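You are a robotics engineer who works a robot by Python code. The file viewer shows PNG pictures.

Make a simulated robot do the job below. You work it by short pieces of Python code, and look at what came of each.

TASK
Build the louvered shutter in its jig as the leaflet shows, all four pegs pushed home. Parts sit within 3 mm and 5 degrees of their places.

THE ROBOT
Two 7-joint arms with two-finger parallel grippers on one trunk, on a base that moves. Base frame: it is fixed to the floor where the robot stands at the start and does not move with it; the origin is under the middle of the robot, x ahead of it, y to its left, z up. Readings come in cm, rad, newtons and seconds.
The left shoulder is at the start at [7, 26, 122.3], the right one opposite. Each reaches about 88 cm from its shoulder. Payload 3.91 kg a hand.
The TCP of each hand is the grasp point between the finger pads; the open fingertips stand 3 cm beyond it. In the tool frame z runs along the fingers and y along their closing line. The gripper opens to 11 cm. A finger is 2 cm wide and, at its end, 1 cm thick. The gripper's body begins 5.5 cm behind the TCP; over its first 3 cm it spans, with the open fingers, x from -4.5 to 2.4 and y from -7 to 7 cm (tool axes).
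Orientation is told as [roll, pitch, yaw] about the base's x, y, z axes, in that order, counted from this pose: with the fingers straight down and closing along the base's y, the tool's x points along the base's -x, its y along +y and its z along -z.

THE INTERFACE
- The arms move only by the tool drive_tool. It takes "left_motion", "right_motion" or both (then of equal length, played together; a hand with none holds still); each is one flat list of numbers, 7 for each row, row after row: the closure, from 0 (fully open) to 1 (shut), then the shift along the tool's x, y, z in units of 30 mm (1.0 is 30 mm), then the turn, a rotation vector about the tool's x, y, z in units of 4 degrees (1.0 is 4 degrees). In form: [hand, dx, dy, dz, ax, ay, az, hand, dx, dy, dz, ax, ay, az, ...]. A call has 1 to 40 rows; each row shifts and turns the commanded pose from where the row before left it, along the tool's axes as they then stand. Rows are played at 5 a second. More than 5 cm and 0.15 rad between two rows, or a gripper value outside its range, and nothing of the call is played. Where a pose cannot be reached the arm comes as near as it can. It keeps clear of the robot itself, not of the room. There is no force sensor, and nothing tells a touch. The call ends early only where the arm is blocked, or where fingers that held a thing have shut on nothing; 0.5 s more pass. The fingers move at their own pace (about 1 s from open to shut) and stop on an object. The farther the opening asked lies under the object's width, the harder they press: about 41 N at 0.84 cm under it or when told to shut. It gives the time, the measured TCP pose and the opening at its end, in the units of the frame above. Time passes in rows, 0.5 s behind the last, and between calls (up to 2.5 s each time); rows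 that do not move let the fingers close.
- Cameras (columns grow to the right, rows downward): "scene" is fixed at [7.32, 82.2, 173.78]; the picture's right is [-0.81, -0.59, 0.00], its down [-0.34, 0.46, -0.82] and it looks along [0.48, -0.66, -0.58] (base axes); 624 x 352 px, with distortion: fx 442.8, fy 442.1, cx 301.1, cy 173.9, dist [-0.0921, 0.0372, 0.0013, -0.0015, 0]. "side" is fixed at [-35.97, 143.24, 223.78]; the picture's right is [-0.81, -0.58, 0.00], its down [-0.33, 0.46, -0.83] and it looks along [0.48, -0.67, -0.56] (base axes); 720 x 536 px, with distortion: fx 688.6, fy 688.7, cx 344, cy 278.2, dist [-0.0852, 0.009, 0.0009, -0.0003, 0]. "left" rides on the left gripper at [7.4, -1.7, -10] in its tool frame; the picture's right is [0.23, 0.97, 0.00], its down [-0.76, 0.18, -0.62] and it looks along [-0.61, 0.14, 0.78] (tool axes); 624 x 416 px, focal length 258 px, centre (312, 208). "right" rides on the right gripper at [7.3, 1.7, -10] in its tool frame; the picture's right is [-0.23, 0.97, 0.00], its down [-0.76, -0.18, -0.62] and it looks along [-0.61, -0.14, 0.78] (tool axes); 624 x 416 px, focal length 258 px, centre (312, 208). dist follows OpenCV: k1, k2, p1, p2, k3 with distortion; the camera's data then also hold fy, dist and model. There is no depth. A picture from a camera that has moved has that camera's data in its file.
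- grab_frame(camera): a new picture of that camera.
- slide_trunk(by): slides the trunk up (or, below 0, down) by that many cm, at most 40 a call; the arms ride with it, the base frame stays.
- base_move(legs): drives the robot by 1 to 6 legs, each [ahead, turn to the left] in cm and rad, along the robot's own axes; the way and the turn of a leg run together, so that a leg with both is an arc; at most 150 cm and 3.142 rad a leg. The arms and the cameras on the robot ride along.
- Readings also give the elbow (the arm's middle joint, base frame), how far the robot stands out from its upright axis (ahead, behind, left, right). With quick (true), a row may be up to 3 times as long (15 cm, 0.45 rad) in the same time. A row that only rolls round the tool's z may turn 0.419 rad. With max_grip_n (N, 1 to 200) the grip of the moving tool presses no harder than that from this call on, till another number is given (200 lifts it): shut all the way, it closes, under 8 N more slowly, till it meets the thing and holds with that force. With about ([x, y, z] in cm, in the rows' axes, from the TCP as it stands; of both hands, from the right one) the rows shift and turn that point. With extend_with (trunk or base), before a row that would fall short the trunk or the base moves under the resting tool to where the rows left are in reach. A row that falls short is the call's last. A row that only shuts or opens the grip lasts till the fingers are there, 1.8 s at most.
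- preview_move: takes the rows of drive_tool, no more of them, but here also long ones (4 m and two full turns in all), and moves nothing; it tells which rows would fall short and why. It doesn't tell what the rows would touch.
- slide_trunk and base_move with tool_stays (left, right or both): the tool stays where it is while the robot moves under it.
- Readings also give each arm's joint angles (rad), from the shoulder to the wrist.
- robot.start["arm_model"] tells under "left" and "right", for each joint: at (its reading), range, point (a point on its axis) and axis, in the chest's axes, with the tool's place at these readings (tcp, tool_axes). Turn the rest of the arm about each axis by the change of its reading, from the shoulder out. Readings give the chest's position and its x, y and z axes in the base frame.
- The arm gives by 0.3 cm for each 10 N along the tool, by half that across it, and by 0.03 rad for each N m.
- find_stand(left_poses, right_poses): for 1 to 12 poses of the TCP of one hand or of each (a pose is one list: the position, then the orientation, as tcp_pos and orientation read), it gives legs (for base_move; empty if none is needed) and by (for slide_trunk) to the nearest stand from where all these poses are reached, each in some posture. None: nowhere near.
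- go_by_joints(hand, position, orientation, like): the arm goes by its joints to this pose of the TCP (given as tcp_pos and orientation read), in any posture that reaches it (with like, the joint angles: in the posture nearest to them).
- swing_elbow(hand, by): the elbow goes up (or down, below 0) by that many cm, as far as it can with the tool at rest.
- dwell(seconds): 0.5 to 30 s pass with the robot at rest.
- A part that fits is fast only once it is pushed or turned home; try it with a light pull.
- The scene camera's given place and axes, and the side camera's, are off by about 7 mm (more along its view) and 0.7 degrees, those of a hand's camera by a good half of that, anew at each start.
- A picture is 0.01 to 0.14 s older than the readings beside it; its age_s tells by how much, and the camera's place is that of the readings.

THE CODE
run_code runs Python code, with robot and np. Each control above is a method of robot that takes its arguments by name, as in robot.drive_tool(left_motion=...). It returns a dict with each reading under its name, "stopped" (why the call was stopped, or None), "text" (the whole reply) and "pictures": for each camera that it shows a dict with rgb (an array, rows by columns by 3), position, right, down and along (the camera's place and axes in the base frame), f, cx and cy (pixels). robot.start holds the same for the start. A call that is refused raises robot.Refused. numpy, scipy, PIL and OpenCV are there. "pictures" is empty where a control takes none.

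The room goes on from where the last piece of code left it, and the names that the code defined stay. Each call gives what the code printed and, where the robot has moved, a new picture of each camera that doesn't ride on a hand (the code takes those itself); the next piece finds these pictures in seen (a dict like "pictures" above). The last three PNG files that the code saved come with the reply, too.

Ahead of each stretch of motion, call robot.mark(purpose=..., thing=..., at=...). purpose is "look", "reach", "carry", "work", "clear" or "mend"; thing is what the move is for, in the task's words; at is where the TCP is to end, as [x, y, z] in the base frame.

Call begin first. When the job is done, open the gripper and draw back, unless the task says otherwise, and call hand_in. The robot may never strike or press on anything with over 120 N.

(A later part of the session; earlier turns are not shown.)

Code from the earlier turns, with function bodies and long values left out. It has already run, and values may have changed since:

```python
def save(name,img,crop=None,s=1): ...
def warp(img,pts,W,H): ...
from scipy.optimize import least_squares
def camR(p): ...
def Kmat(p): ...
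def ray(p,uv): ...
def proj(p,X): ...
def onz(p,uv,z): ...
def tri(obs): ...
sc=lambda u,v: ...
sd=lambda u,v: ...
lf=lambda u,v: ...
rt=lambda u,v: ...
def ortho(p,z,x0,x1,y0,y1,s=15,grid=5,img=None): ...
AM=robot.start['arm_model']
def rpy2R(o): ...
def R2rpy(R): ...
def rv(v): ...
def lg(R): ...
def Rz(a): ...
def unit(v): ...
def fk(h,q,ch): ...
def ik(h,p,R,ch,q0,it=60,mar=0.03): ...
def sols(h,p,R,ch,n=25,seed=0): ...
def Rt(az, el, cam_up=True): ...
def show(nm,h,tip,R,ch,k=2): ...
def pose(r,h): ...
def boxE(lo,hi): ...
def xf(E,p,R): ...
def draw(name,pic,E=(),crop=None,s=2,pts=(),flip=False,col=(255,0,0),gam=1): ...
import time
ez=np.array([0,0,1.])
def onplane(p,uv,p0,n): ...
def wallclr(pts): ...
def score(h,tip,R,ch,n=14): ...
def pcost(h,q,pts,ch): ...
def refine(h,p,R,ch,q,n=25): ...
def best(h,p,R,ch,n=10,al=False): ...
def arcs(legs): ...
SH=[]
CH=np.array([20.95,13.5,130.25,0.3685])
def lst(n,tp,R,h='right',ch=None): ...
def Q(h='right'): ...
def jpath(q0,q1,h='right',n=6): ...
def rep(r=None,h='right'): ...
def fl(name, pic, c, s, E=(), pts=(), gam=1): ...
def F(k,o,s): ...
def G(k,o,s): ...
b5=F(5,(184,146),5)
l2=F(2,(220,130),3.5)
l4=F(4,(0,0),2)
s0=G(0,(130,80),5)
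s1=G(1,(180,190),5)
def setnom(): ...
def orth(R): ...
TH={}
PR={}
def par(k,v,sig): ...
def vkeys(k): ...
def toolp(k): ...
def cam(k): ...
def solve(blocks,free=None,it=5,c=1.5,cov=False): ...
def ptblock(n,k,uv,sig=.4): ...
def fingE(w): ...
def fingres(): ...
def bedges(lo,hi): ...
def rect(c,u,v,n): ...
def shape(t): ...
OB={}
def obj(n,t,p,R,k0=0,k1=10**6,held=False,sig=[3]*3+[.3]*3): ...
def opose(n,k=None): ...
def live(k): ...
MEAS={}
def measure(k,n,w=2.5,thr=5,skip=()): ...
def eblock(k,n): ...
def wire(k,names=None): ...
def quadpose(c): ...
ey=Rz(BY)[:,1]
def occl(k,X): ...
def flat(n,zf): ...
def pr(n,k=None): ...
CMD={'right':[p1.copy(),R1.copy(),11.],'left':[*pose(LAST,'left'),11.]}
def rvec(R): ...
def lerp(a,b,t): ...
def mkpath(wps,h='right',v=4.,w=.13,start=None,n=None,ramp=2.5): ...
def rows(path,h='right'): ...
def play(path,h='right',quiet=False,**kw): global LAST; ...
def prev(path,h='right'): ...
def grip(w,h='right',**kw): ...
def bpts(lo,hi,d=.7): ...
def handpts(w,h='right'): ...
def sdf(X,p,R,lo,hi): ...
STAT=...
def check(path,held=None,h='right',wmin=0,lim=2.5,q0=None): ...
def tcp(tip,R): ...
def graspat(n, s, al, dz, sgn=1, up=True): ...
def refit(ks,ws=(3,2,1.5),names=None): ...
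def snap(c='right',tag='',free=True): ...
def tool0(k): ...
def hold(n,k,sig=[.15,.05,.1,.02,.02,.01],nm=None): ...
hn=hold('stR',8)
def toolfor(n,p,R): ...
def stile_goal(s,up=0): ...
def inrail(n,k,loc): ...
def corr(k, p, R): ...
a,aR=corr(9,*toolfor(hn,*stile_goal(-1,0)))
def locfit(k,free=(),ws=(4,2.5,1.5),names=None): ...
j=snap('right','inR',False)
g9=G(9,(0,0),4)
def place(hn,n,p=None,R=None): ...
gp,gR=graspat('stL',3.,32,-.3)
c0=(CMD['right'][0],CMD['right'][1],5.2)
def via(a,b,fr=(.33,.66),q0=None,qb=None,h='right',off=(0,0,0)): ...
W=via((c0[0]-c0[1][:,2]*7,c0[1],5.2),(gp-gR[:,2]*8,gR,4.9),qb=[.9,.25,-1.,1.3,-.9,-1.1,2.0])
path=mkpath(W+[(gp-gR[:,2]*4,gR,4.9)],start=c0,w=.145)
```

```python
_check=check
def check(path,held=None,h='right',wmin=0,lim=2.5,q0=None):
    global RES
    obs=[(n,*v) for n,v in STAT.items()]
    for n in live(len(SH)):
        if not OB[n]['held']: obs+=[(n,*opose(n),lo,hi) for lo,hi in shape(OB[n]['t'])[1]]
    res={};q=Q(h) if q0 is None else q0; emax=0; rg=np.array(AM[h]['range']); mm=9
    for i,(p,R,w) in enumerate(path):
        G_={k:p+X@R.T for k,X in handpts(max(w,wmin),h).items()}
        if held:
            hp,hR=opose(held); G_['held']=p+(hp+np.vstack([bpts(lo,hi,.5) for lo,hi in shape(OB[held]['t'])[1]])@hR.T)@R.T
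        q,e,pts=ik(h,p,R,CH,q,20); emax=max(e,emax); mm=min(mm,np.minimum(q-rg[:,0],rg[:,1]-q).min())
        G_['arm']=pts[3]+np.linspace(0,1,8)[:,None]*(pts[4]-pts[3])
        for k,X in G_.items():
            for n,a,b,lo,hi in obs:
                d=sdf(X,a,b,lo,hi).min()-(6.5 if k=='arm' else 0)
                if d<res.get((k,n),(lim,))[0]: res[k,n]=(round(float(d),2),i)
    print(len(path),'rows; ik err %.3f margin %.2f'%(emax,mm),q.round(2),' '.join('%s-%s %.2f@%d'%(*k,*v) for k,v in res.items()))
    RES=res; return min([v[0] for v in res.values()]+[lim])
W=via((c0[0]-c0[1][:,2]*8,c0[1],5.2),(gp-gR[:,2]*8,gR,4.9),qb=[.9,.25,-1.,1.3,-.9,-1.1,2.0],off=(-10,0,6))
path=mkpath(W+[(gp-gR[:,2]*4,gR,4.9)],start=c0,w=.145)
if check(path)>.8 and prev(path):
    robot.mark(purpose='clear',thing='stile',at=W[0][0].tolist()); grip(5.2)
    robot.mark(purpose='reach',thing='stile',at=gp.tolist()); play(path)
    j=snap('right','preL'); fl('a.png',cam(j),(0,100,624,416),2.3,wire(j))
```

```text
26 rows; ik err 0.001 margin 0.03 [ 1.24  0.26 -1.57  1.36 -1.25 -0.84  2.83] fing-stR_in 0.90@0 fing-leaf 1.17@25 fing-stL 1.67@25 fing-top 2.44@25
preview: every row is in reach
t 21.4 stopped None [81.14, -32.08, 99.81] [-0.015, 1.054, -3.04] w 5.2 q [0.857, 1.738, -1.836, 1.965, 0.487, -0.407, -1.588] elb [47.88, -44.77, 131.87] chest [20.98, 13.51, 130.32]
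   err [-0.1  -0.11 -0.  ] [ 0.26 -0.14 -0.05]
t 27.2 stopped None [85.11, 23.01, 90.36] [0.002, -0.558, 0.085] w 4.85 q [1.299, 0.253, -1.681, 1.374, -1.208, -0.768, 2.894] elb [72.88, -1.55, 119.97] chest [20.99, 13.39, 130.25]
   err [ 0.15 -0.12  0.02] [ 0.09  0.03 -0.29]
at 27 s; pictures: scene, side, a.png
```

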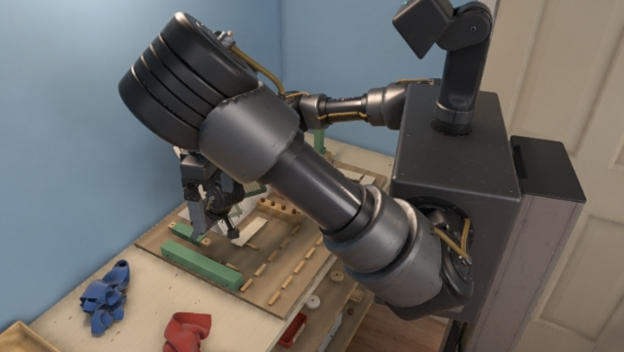

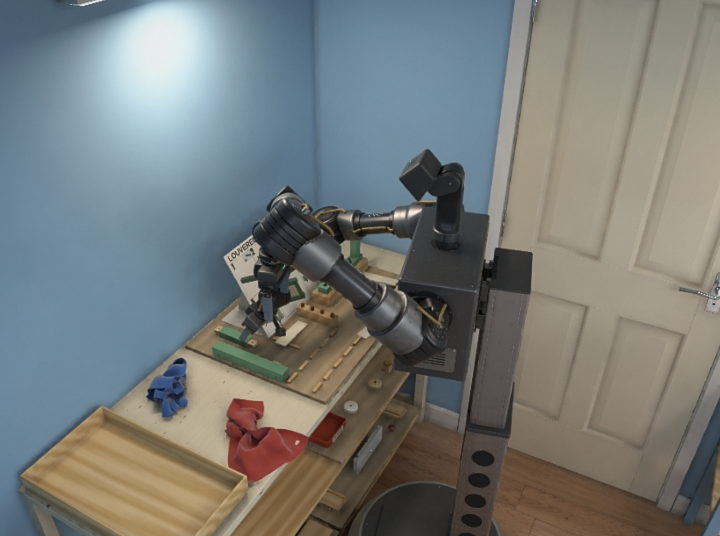

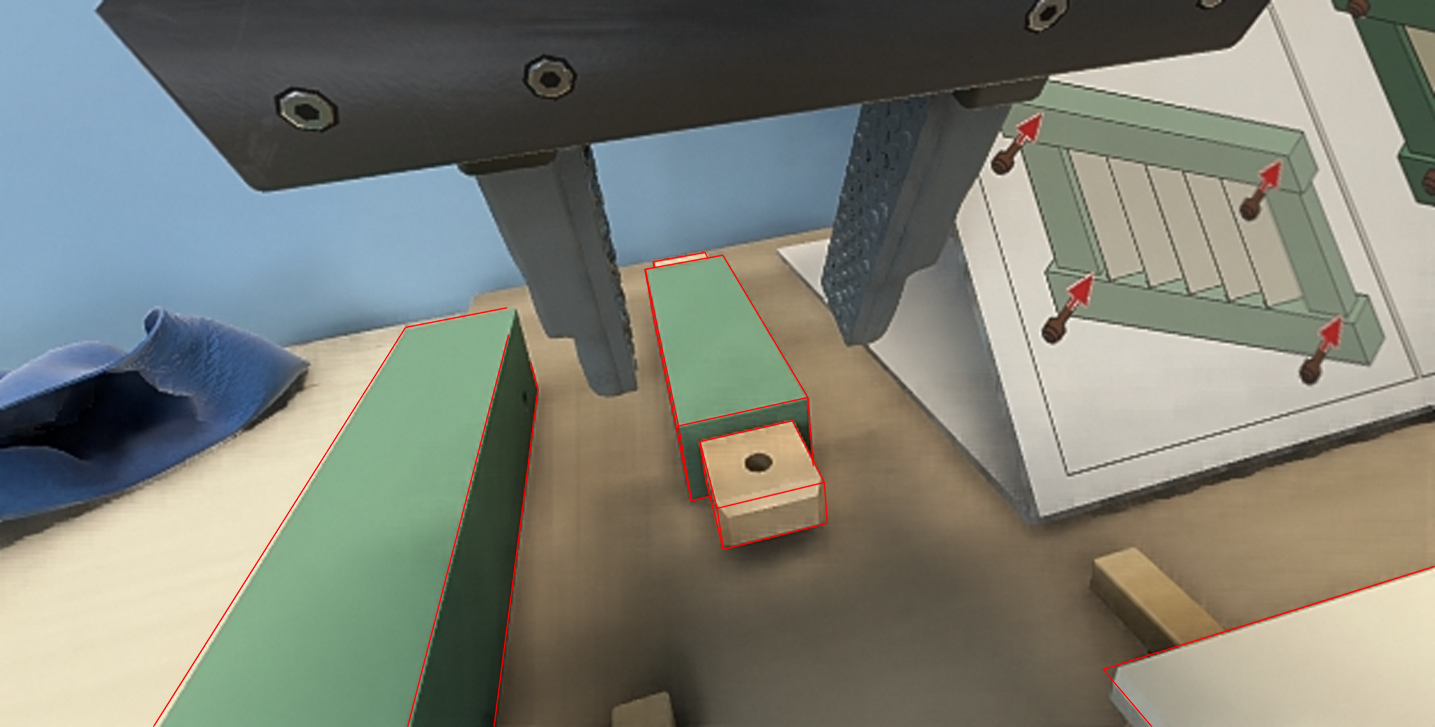

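```python
refit([11],(3,2,1.5)); pr('stL');pr('top');pr('sA'); print(TH['d_rail'],TH['v11'])
f11=F(11,(0,100),2.3); bl=tri([(cam(k),u) for k,u in [b5(587,468),l2(391,137),l4(988,623),g9(62,1048),f11(1040,517)]])[0]
print(bl,onplane(cam(11),f11(953,220)[1],bl,ey),onplane(cam(0),s0(215,335)[1],bl,ey),onplane(cam(4),l4(1222,324)[1],bl,ey))
gp,gR=corr(11,*graspat('stL',3.,32,-.25))
path=mkpath([(gp,gR)],v=1.8)
if check(path)>.25 and prev(path):
    play(path); grip(0); j=snap('right','gripL'); hn=hold('stL',j); locfit(j,[hn]); print(PR[hn][0],TH[hn])
    tp_,tR_=toolfor(hn,*stile_goal(1,3.2))
    W=via((gp+[-8,0,9],gR,0),(tp_+[-2,0,3],tR_,0),qb=[.6,1.3,-1.3,2.3,.4,-1.05,-1.5],off=(-17,0,6))
    for w_ in W: print(w_[0],w_[1][:,2])
    path=mkpath([(gp+[-.5,0,3],gR)]+W+[(tp_,tR_)],w=.145); check(path,hn,wmin=3.3); prev(path)
    fl('a.png',cam(j),(0,100,624,416),2.3,wire(j))
```

```text
(0.3, 4965)
stL [91.63 23.74 84.71] ypr [-174.83   -0.     -0.01] sd [0.05 0.04 0.05] [0.06 0.05 0.11]
top [79.51 30.34 83.61] ypr [ 96.49  -0.01 179.98] sd [0.05 0.04 0.06] [0.05 0.06 0.08]
sA [78.5  11.55 84.41] ypr [-82.58   3.87   0.41] sd [0.04 0.04 0.05] [0.56 0.25 0.18]
[ 3.548 25.93   3.353 10.491  1.177  2.4    3.294 -0.873  3.976  0.918] [ 0.014 -0.006 -0.007 -0.001  0.     0.001]
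[83.311 17.219 84.053] [86.813 17.63  89.885] [ 98.349  18.985 109.997] [ 96.046  18.715 111.238]
5 rows; ik err 0.000 margin 0.12 [ 1.26  0.23 -1.73  1.23 -1.04 -0.74  2.74] fing-leaf 1.18@0 fing-stL 0.70@4 fing-top 1.75@4 fing-board 0.40@4 body-leaf 0.95@4 cam-top 2.25@4
preview: every row is in reach
t 28.7 stopped None [87.1, 23.35, 86.98] [0.001, -0.557, 0.09] w 4.85 q [1.227, 0.239, -1.662, 1.222, -1.047, -0.773, 2.688] elb [71.93, -1.25, 117.37] chest [20.86, 13.35, 130.34]
   err [ 0.13 -0.05  0.01] [ 0.02  0.18 -0.04]
t 29.5 stopped None [87.05, 23.31, 86.98] [0.001, -0.555, 0.09] w 3.31 q [1.225, 0.239, -1.66, 1.225, -1.051, -0.773, 2.69] elb [71.93, -1.25, 117.37] chest [20.88, 13.37, 130.34]
   err [ 0.08 -0.09  0.01] [ 0.01  0.29 -0.04]
fit (0.373, 158) v [-0.081  0.004  0.128  0.001 -0.     0.001]
[-2.758  0.     4.399  0.     0.     0.   ] [-2.823 -0.021  4.421 -0.001  0.003 -0.006]
via: ik fails 0.019554424782226475
[78.968 23.396 95.973] [ 0.529  0.049 -0.847]
[67.296 14.232 96.993] [ 0.553  0.283 -0.784]
[ 66.352   0.943 101.344] [ 0.713  0.246 -0.657]
[ 77.044 -11.085 106.339] [ 0.844  0.093 -0.529]
28 rows; ik err 0.925 margin 0.03 [ 0.43  1.41 -1.12  2.4   0.35 -1.16 -1.8 ] fing-board 1.56@0 fing-leaf 2.06@0 body-leaf 1.70@0 held-board 1.20@0 held-rail 0.94@27
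preview: right hand would fall short: row 14, 15, 16, 17, 18, 19, 21 (row 14: joint 4 at its end (1 is at the shoulder); short by 0.6 cm and 0.035 rad; another posture of the arm reaches the last pose; with extend_with the robot looks for a place from which the rows are in reach)
at 30 s; pictures: scene, side, a.png
```

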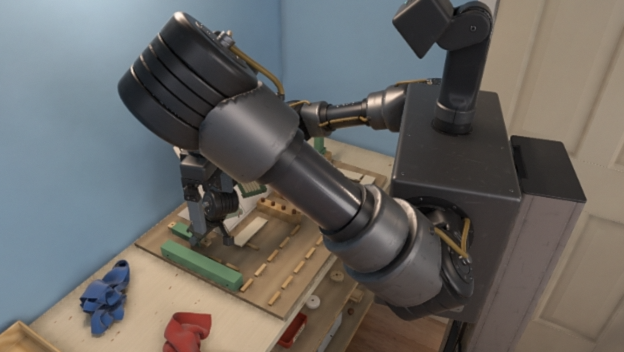

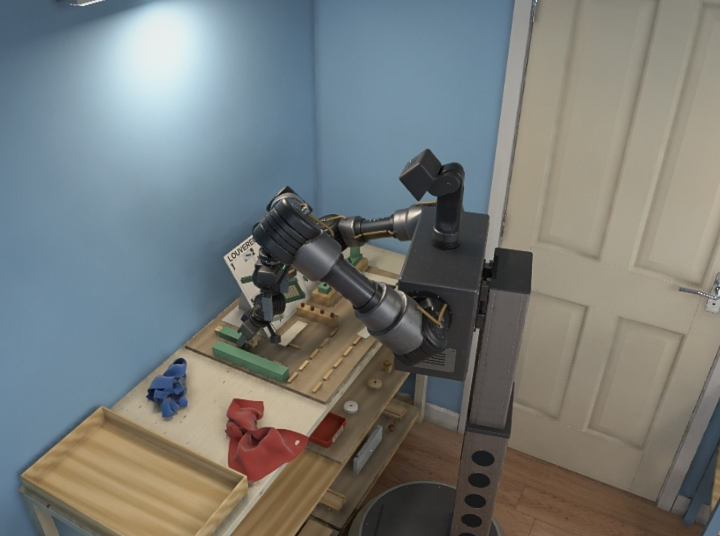

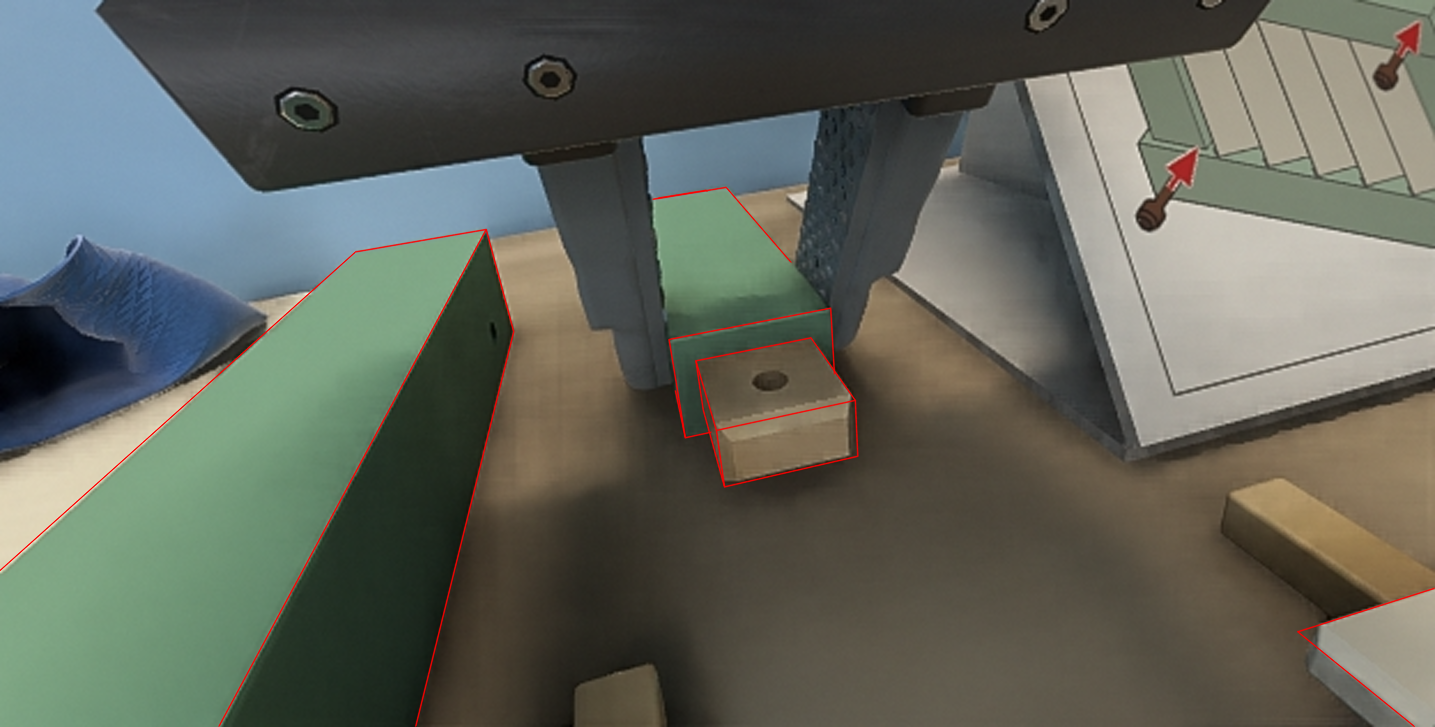

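```python
def plan(a,b,qb,held=None,wmin=0,clr=3.5,h='right',qa=None,nw=4,ign=()):
    obs=[v for n,v in STAT.items()]
    for n in live(len(SH)):
        if not OB[n]['held'] and n not in ign: obs+=[(*opose(n),lo,hi) for lo,hi in shape(OB[n]['t'])[1]]
    OR=np.array([o[1] for o in obs]);OC=np.array([o[0]@o[1]+(o[2]+o[3])/2 for o in obs])[:,None];OH=np.array([(o[3]-o[2])/2 for o in obs])[:,None]
    w=max(a[2],b[2],wmin)/2+1.5; s=1 if h=='right' else -1
    grp=[bpts([-1,-w,-3],[1,w,3],2.5),bpts([-4.5,-5.6,-13],[2.6,5.6,-5.5],3.5),bpts([-4.5,-4.5,-23],[4.5,4.5,-14],4.4),bpts([5.3,1.7*s-2.4,-12.3],[9.8,1.7*s+2.4,-8],5.)]
    if held:
        hp,hR=opose(held); B=np.array(shape(OB[held]['t'])[1]); grp.append(hp+bpts(B[:,0].min(0),B[:,1].max(0),2.)@hR.T)
    X0=np.vstack(grp); ix=np.cumsum([0]+[len(g) for g in grp]); rg=np.array(AM[h]['range'])
    def dist(p,R,pts):
        X=np.vstack([p+X0@R.T,pts[3]+np.linspace(0,1,5)[:,None]*(pts[4]-pts[3])]); q=np.abs(X@OR-OC)-OH
        d=np.linalg.norm(np.maximum(q,0),axis=2)+np.minimum(q.max(2),0); d[:,-5:]-=6
        return np.minimum.reduceat(d,ix,axis=1)
    qa=ik(h,a[0],a[1],CH,Q(h) if qa is None else qa)[0]; q1,e,_=ik(h,b[0],b[1],CH,np.array(qb))
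    if e>2e-3: print('plan: ik fails',e)
    fa=fk(h,qa,CH);fb=fk(h,q1,CH); da=dist(*fa[:3]);db=dist(*fb[:3]); ts=np.linspace(0,1,15)
    def traj(x,ts): x=x.reshape(3,7); return qa+(q1-qa)*ts[:,None]+np.sin(np.pi*ts[:,None]*[1,2,3])@x
    def res(x):
        qs=traj(x,ts); fs=[fk(h,q,CH) for q in qs]; r=[(np.diff(qs,axis=0)*[1,1,1,1,1,1,.5]).ravel(),np.diff([f[0] for f in fs],axis=0).ravel()/15,np.diff([f[1] for f in fs],axis=0).ravel()*.8]
        r.append(3*np.maximum(0,.2-np.minimum(qs-rg[:,0],rg[:,1]-qs)).ravel())
        for t,f in zip(ts[1:-1],fs[1:-1]): r.append(.7*np.maximum(0,np.minimum(clr,np.minimum(da+12*t,db+12*(1-t)))-dist(*f[:3])).max(0))
        return np.concatenate(r)
    bst=None
    for x0 in (np.zeros(21),np.r_[.2,0,0,.4,np.zeros(17)]):
        s_=least_squares(res,x0,max_nfev=25,diff_step=None,x_scale=.2)
        if bst is None or s_.cost<bst.cost: bst=s_
    out=[a]
    for t,q in zip(np.linspace(0,1,nw+2)[1:-1],traj(bst.x,np.linspace(0,1,nw+2)[1:-1])):
        f=fk(h,q,CH); out.append((f[0]+(a[0]-fa[0])*(1-t)+(b[0]-fb[0])*t,orth(f[1]),a[2]+(b[2]-a[2])*t))
    return out+[b]
t=time.time()
W=plan((gp+[-.7,0,3.5],gR,0),(tp_+[0,0,2],tR_,0),[.6,1.3,-1.3,2.3,.4,-1.05,-1.5],hn,3.3,nw=5); print(time.time()-t)
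for w_ in W: print(w_[0],w_[1][:,2])
path=mkpath(W+[(tp_,tR_)],w=.145); check(path,hn,wmin=3.3,lim=3.5); prev(path)
```

```text
4.366534948348999
[86.268 23.396 90.473] [ 0.529  0.049 -0.847]
[84.097 23.341 95.866] [ 0.593  0.288 -0.752]
[82.487 17.892 98.409] [ 0.629  0.387 -0.674]
[82.576 10.278 99.476] [ 0.685  0.371 -0.627]
[ 83.047   4.063 101.627] [ 0.748  0.333 -0.573]
[ 82.151  -2.469 103.763] [ 0.808  0.255 -0.53 ]
[ 79.044 -11.085 105.339] [ 0.844  0.093 -0.529]
27 rows; ik err 0.000 margin 0.09 [ 1.31  1.39 -2.18  2.4   0.68 -1.15 -1.91] fing-board 1.53@0 fing-leaf 2.07@0 fing-top 2.54@0 body-leaf 1.71@0 cam-top 3.14@0 held-board 1.17@0 held-wallB 3.34@0 held-rail 0.94@26 held-jig 3.19@26
preview: every row is in reach
at 30 s; pictures: scene, side
```

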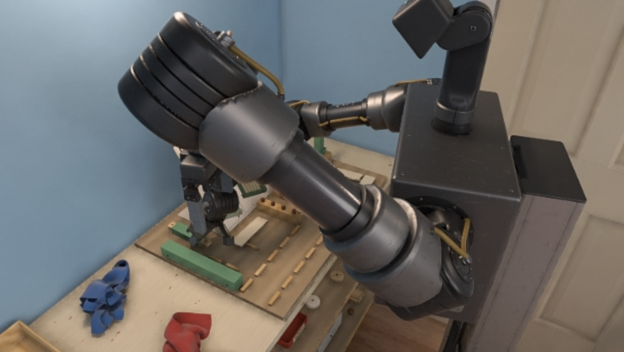

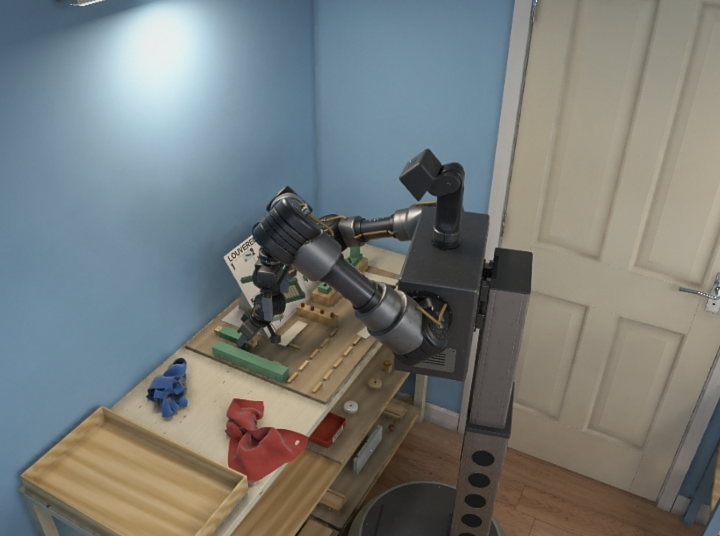

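```python
robot.mark(purpose='carry',thing='stile',at=(tp_-ez*3.2).tolist()); play(path)
j=snap('right','hoverL'); refit([j],(3,1.5,1.5)); print(TH[hn],TH['v%d'%j],TH['he_right']); pr('rail'); pr('stR_in')
print(*inrail(hn,j,[[-7.8,0,0],[7.8,0,0]]),sep='\n'); print(inrail('stR_in',j,[[-5.5,0,0],[7.8,0,0]])[0])
draw('a.png',cam(j),wire(j),(0,0,624,310),2.3,gam=.8); draw('b.png',cam(j),wire(j),(200,190,400,290),7,gam=.8);
```

```text
t 35.5 stopped None [79.08, -11.08, 103.27] [0.005, 1.017, -3.021] w 3.31 q [1.133, 1.396, -1.983, 2.4, 0.663, -1.15, -1.927] elb [57.47, -39.65, 125.01] chest [21.0, 13.45, 130.25]
   err [ 0.04  0.01 -0.07] [ 0.25 -0.18  0.17]
(0.295, 5814)
[-2.788 -0.009  4.398 -0.003  0.002 -0.006] [ 0.035 -0.009  0.022  0.001  0.     0.001] [-0.24   0.324  0.355 -0.002  0.003 -0.007]
rail [ 82.48 -21.28  89.88] ypr [ 6.47 -0.02 -0.01] sd [0.03 0.02 0.04] [0.04 0.05 0.05]
stR_in [ 83.63 -31.65  95.44] ypr [-69.59 -89.71  76.08] sd [0.05 0.09 0.13] [0.32 0.44 1.14]
[[ 0.118 10.538  0.954]
 [ 0.075 10.483 16.553]]
[[-0.003  0.001 -1.   ]
 [-0.004  1.     0.001]
 [ 1.     0.004 -0.003]]
[[ -0.028 -10.406   0.058]
 [ -0.007 -10.475  13.357]]
at 36 s; pictures: scene, side, a.png, b.png
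```

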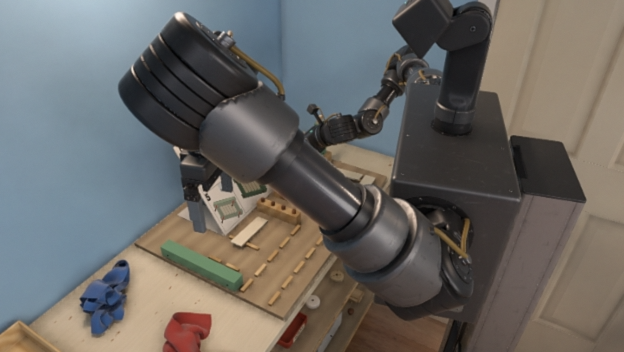

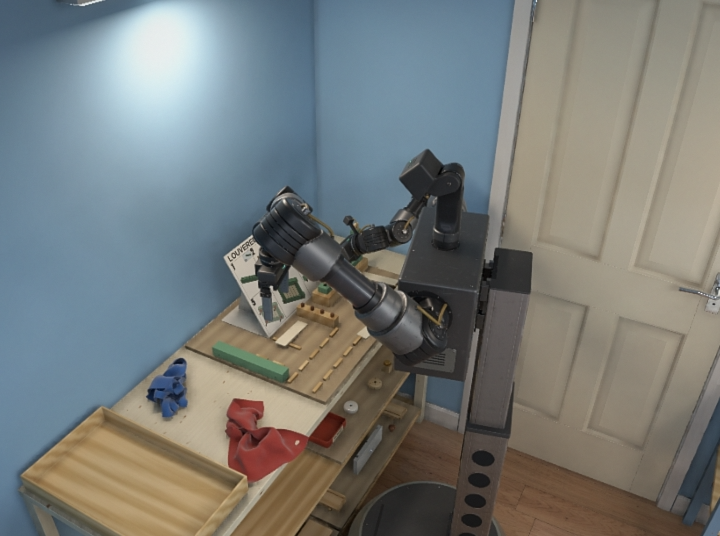

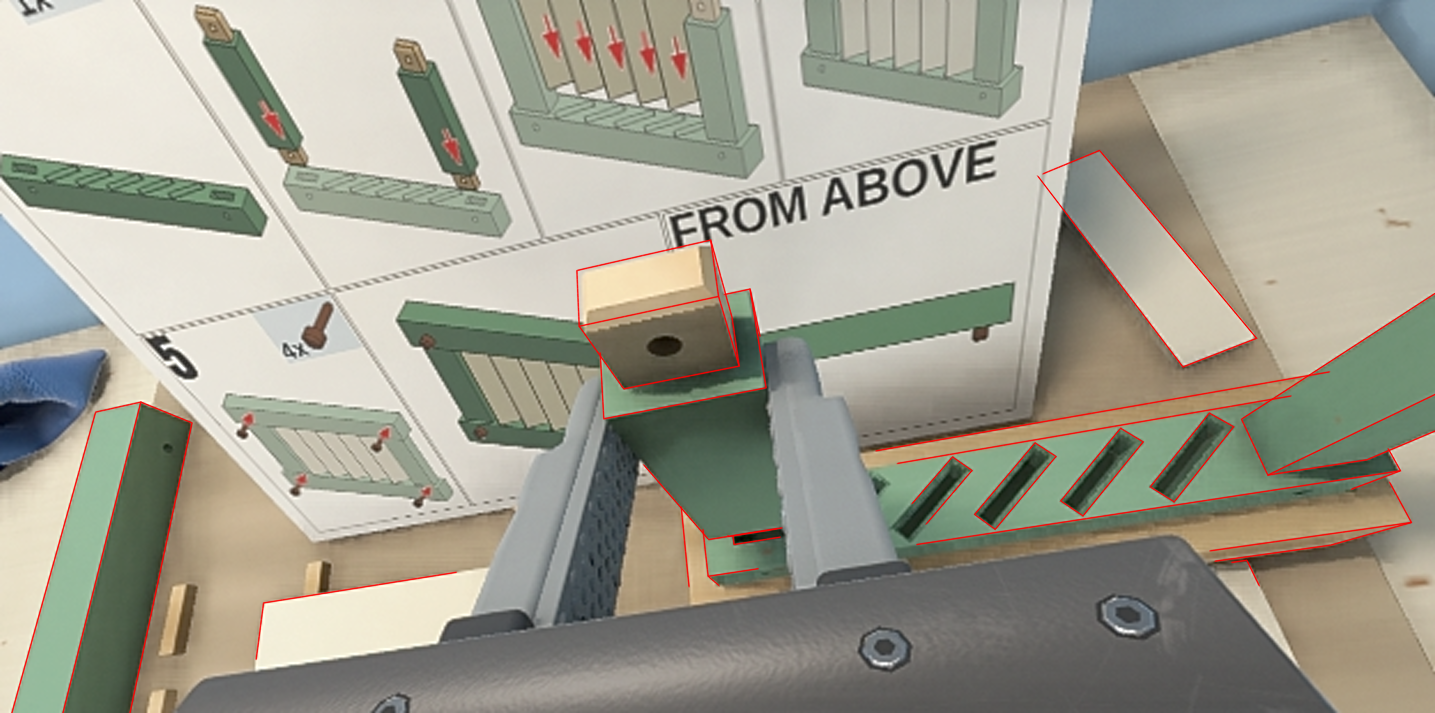

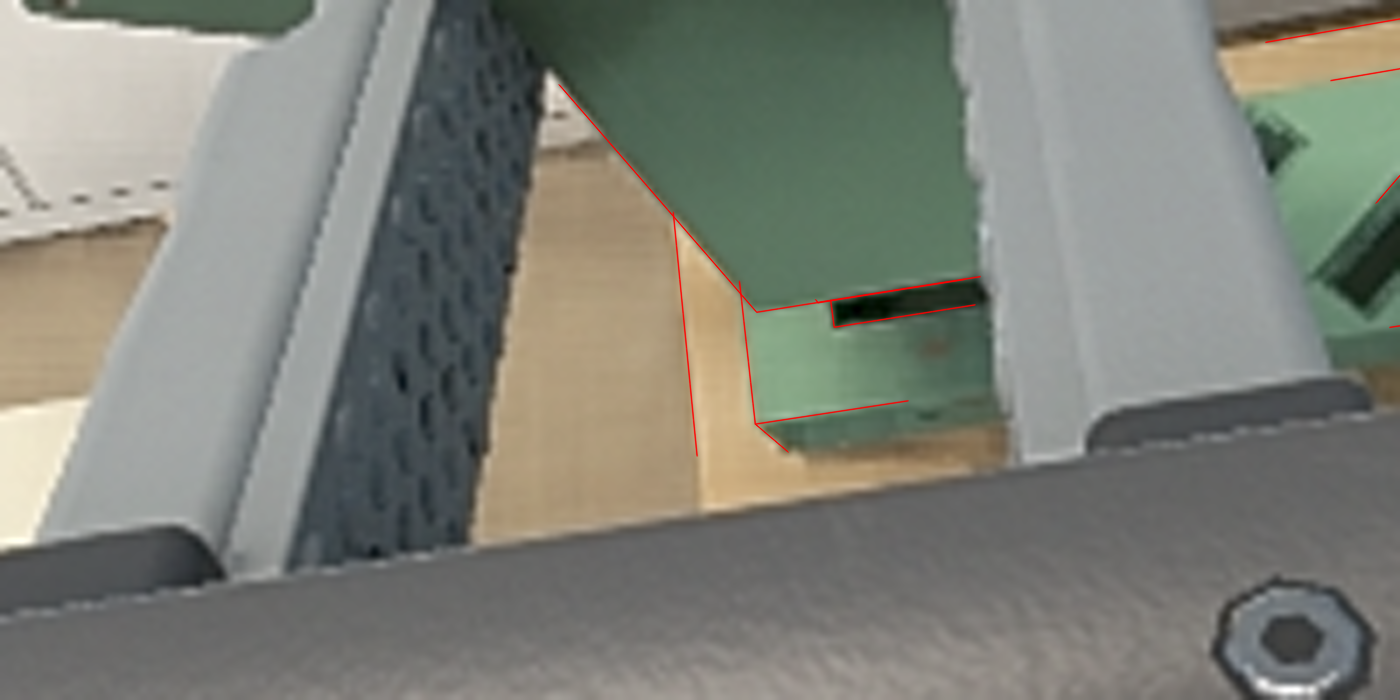

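```python
a,aR=corr(j,*toolfor(hn,*stile_goal(1,0)))
path=mkpath([(a+ez*2.7,aR),(a+ez*2.2,aR),(a-ez*.2,aR)],v=.5)
robot.mark(purpose='work',thing='stile',at=a.tolist()); play(path)
j=snap('right','inL',False); locfit(j); print(*inrail(hn,j,[[-5.5,0,0],[7.8,0,0]]),sep='\n')
draw('a.png',cam(j),wire(j),(150,50,624,310),3,gam=.8);
```

```text
t 37.7 stopped None [79.01, -11.2, 100.08] [0.011, 1.011, -3.018] w 3.31 q [1.04, 1.318, -2.037, 2.335, 0.925, -1.1, -2.098] elb [58.87, -38.36, 122.68] chest [20.88, 13.43, 130.34]
   err [ 0.05 -0.11  0.18] [ 0.23 -0.01 -0.01]
fit (0.325, 690) v [-0.053  0.054  0.035 -0.001  0.    -0.   ]
[[-0.045 10.434  0.075]
 [-0.026 10.428 13.375]]
[[ 0.001  0.002 -1.   ]
 [-0.     1.     0.002]
 [ 1.     0.     0.001]]
at 38 s; pictures: scene, side, a.png
```

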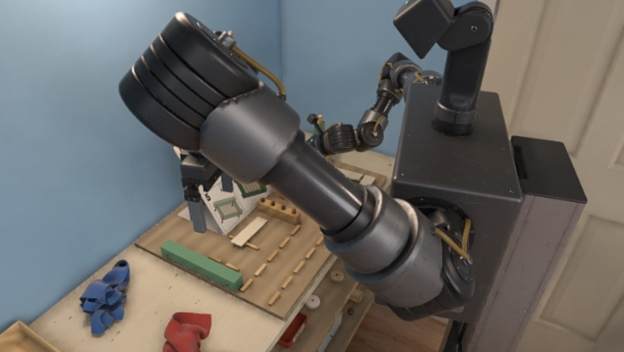

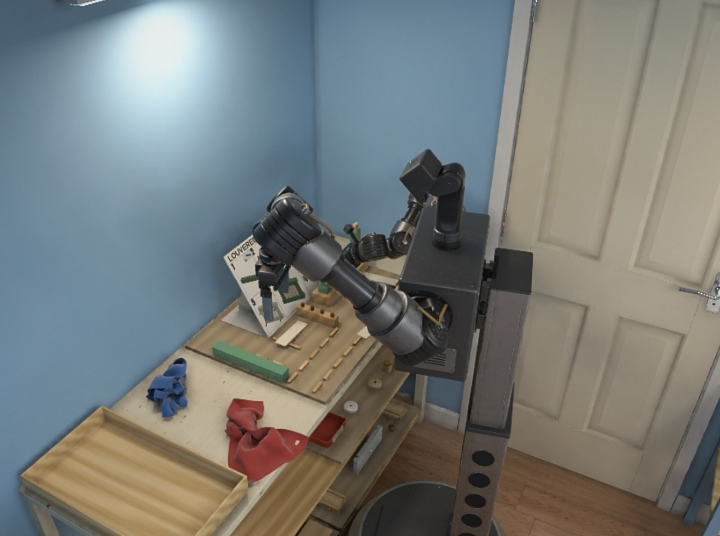

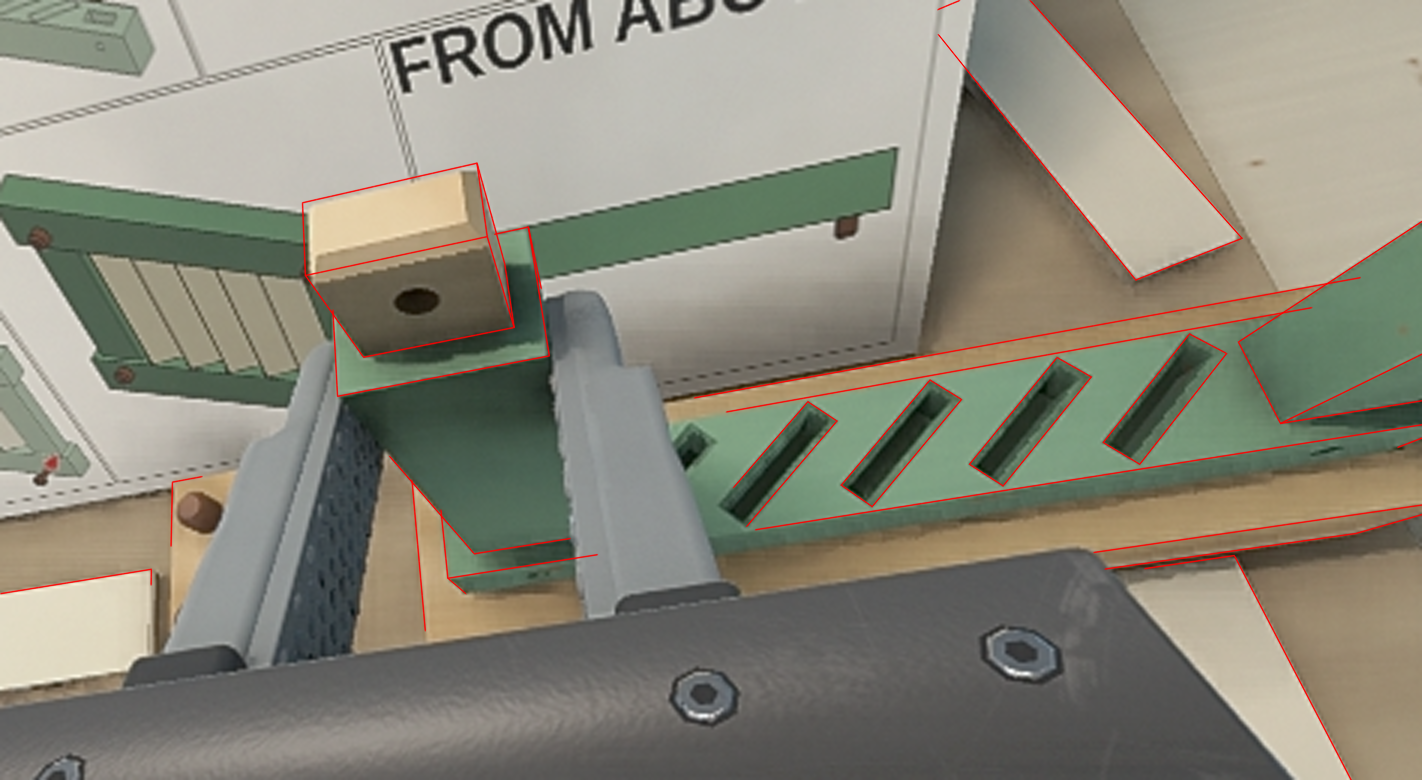

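```python
place(hn,'stL_in',*stile_goal(1))
for el in (35,45,55):
    for up in (True,False): lst('far5 %d %s'%(el,up),[83.2,-27.8,101.5],Rt(-133.5,el,up))
lst('top5',[83.2,-27.8,101.5],Rt(46.5,90)); lst('top5b',[83.2,-27.8,101.5],Rt(-133.5,90)); lst('top5f',[83.2,-27.8,101.5],Rt(-43.5,90))
for al in (0,10,20):
  for sg,up in ((1,False),(-1,True),(-1,False)):
    g=graspat('sE',5.8,al,0,sg,up); print(al,sg,up,end=' '); check([(*g,5)],q0=np.array([1.26,.82,-2.28,.43,-.84,.68,-1.5 if (sg>0)!=up else 1.6]))
g=graspat('sA',2,35,0,-1); lst('leftA',g[0]+2.5*g[1][:,2],g[1],'left')
fl('a.png',cam(12),(540,330,624,416),12,wire(12)); fl('b.png',cam(8),(165,160,265,250),12,gam=.8);fl('c.png',cam(8),(160,320,320,416),8,gam=.7);
```

```text
far5 35 True 0.25 0.35 [1.643 0.125 2.213 1.116 0.489 1.249 2.545] [ 74.  -2. 131.] [ 91. -13. 120.]
far5 35 True -0.05 0.03 [ 1.53   0.293  2.044  0.698  1.436  1.274 -2.904] [ 75.  -8. 127.] [ 95. -18. 121.]
far5 35 False 0.34 0.47 [ 1.601  0.148  2.097  1.031  0.841  1.234 -0.327] [ 74.  -3. 130.] [ 92. -15. 121.]
far5 45 True 0.27 0.38 [1.72  0.129 2.187 1.232 0.58  1.067 2.558] [ 74.  -2. 134.] [ 90. -15. 123.]
far5 45 False 0.37 0.51 [ 1.665  0.127  2.055  1.174  0.852  1.029 -0.399] [ 74.  -2. 132.] [ 91. -16. 124.]
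far5 55 True 0.29 0.42 [1.783 0.14  2.147 1.336 0.675 0.885 2.552] [ 74.  -2. 136.] [ 88. -17. 126.]
far5 55 False 0.38 0.52 [ 1.734  0.127  2.045  1.303  0.847  0.848 -0.486] [ 74.  -2. 135.] [ 89. -18. 126.]
top5 0.38 0.48 [ 1.969  0.307  2.087  1.615  0.915  0.352 -0.812] [ 73.  -9. 143.] [ 81. -28. 130.]
top5 0.31 0.43 [-0.724  2.121  0.107  1.623 -0.858  0.37  -1.585] [ 63. -33. 143.] [ 81. -26. 130.]
top5 0.07 0.12 [ 2.087  1.259 -2.297  1.536 -1.345  0.16  -1.775] [ 62. -36. 135.] [ 83. -27. 131.]
top5b 0.36 0.47 [1.975 0.31  2.096 1.617 0.901 0.356 2.324] [ 73. -10. 143.] [ 80. -28. 130.]
top5b 0.31 0.43 [-0.726  2.115  0.119  1.621 -0.871  0.366  1.551] [ 63. -33. 143.] [ 81. -26. 130.]
top5f 0.38 0.49 [1.961 0.304 2.077 1.613 0.929 0.347 0.764] [ 73.  -9. 142.] [ 81. -28. 130.]
top5f 0.07 0.13 [ 2.101  1.256 -2.32   1.538 -1.336  0.165 -0.201] [ 62. -36. 135.] [ 82. -27. 131.]
0 1 False 1 rows; ik err 0.000 margin 0.35 [ 1.34  0.88 -2.21  0.57 -0.92  0.56 -1.61] fing-board 0.36@0 fing-sE 0.59@0 body-stR_in 1.19@0
0 -1 True 1 rows; ik err 0.237 margin 0.03 [ 1.39  0.69 -2.54  0.46 -0.56  0.83 -1.22] fing-board 0.36@0 fing-sE 0.59@0 body-wallB 0.77@0 cam-wallB -4.33@0 arm-leaf 2.49@0
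0 -1 False 1 rows; ik err 0.237 margin 0.03 [ 1.39  0.69 -2.54  0.46 -0.56  0.83  1.92] fing-board 0.36@0 fing-sE 0.59@0 body-wallB 0.53@0 arm-leaf 2.49@0
10 1 False 1 rows; ik err 0.000 margin 0.62 [ 1.28  1.11 -1.89  0.89 -0.85  0.26 -1.62] fing-board 0.19@0 fing-jig 2.02@0 fing-sE 0.59@0 body-rail 1.56@0 body-stR_in -1.14@0
10 -1 True 1 rows; ik err 0.411 margin 0.03 [ 1.41  0.65 -2.54  0.48 -0.64  0.89 -1.22] fing-board 0.19@0 fing-wallB 2.09@0 fing-sE 0.59@0 body-wallB -3.57@0 cam-wallB -6.78@0 arm-leaf 1.80@0
10 -1 False 1 rows; ik err 0.411 margin 0.03 [ 1.41  0.65 -2.54  0.47 -0.64  0.9   1.92] fing-board 0.19@0 fing-wallB 2.09@0 fing-sE 0.59@0 body-wallB -3.57@0 arm-leaf 1.80@0
20 1 False 1 rows; ik err 0.000 margin 0.77 [ 1.18  1.25 -1.8   1.1  -0.63  0.15 -1.57] fing-board 0.02@0 fing-rail 1.46@0 fing-jig 1.25@0 fing-sE 0.59@0 fing-stR_in 1.15@0 body-rail 0.42@0 body-stR_in -1.13@0
20 -1 True 1 rows; ik err 0.589 margin 0.03 [ 1.42  0.62 -2.54  0.49 -0.69  0.96 -1.2 ] fing-board 0.02@0 fing-wallB 0.51@0 fing-sE 0.59@0 body-wallB -7.65@0 cam-wallB -8.86@0 arm-leaf 1.27@0
20 -1 False 1 rows; ik err 0.588 margin 0.03 [ 1.42  0.61 -2.54  0.48 -0.69  0.96  1.93] fing-board 0.02@0 fing-wallB 0.51@0 fing-sE 0.59@0 body-wallB -7.65@0 arm-leaf 1.27@0
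leftA none
at 38 s; pictures: a.png, b.png, c.png
```

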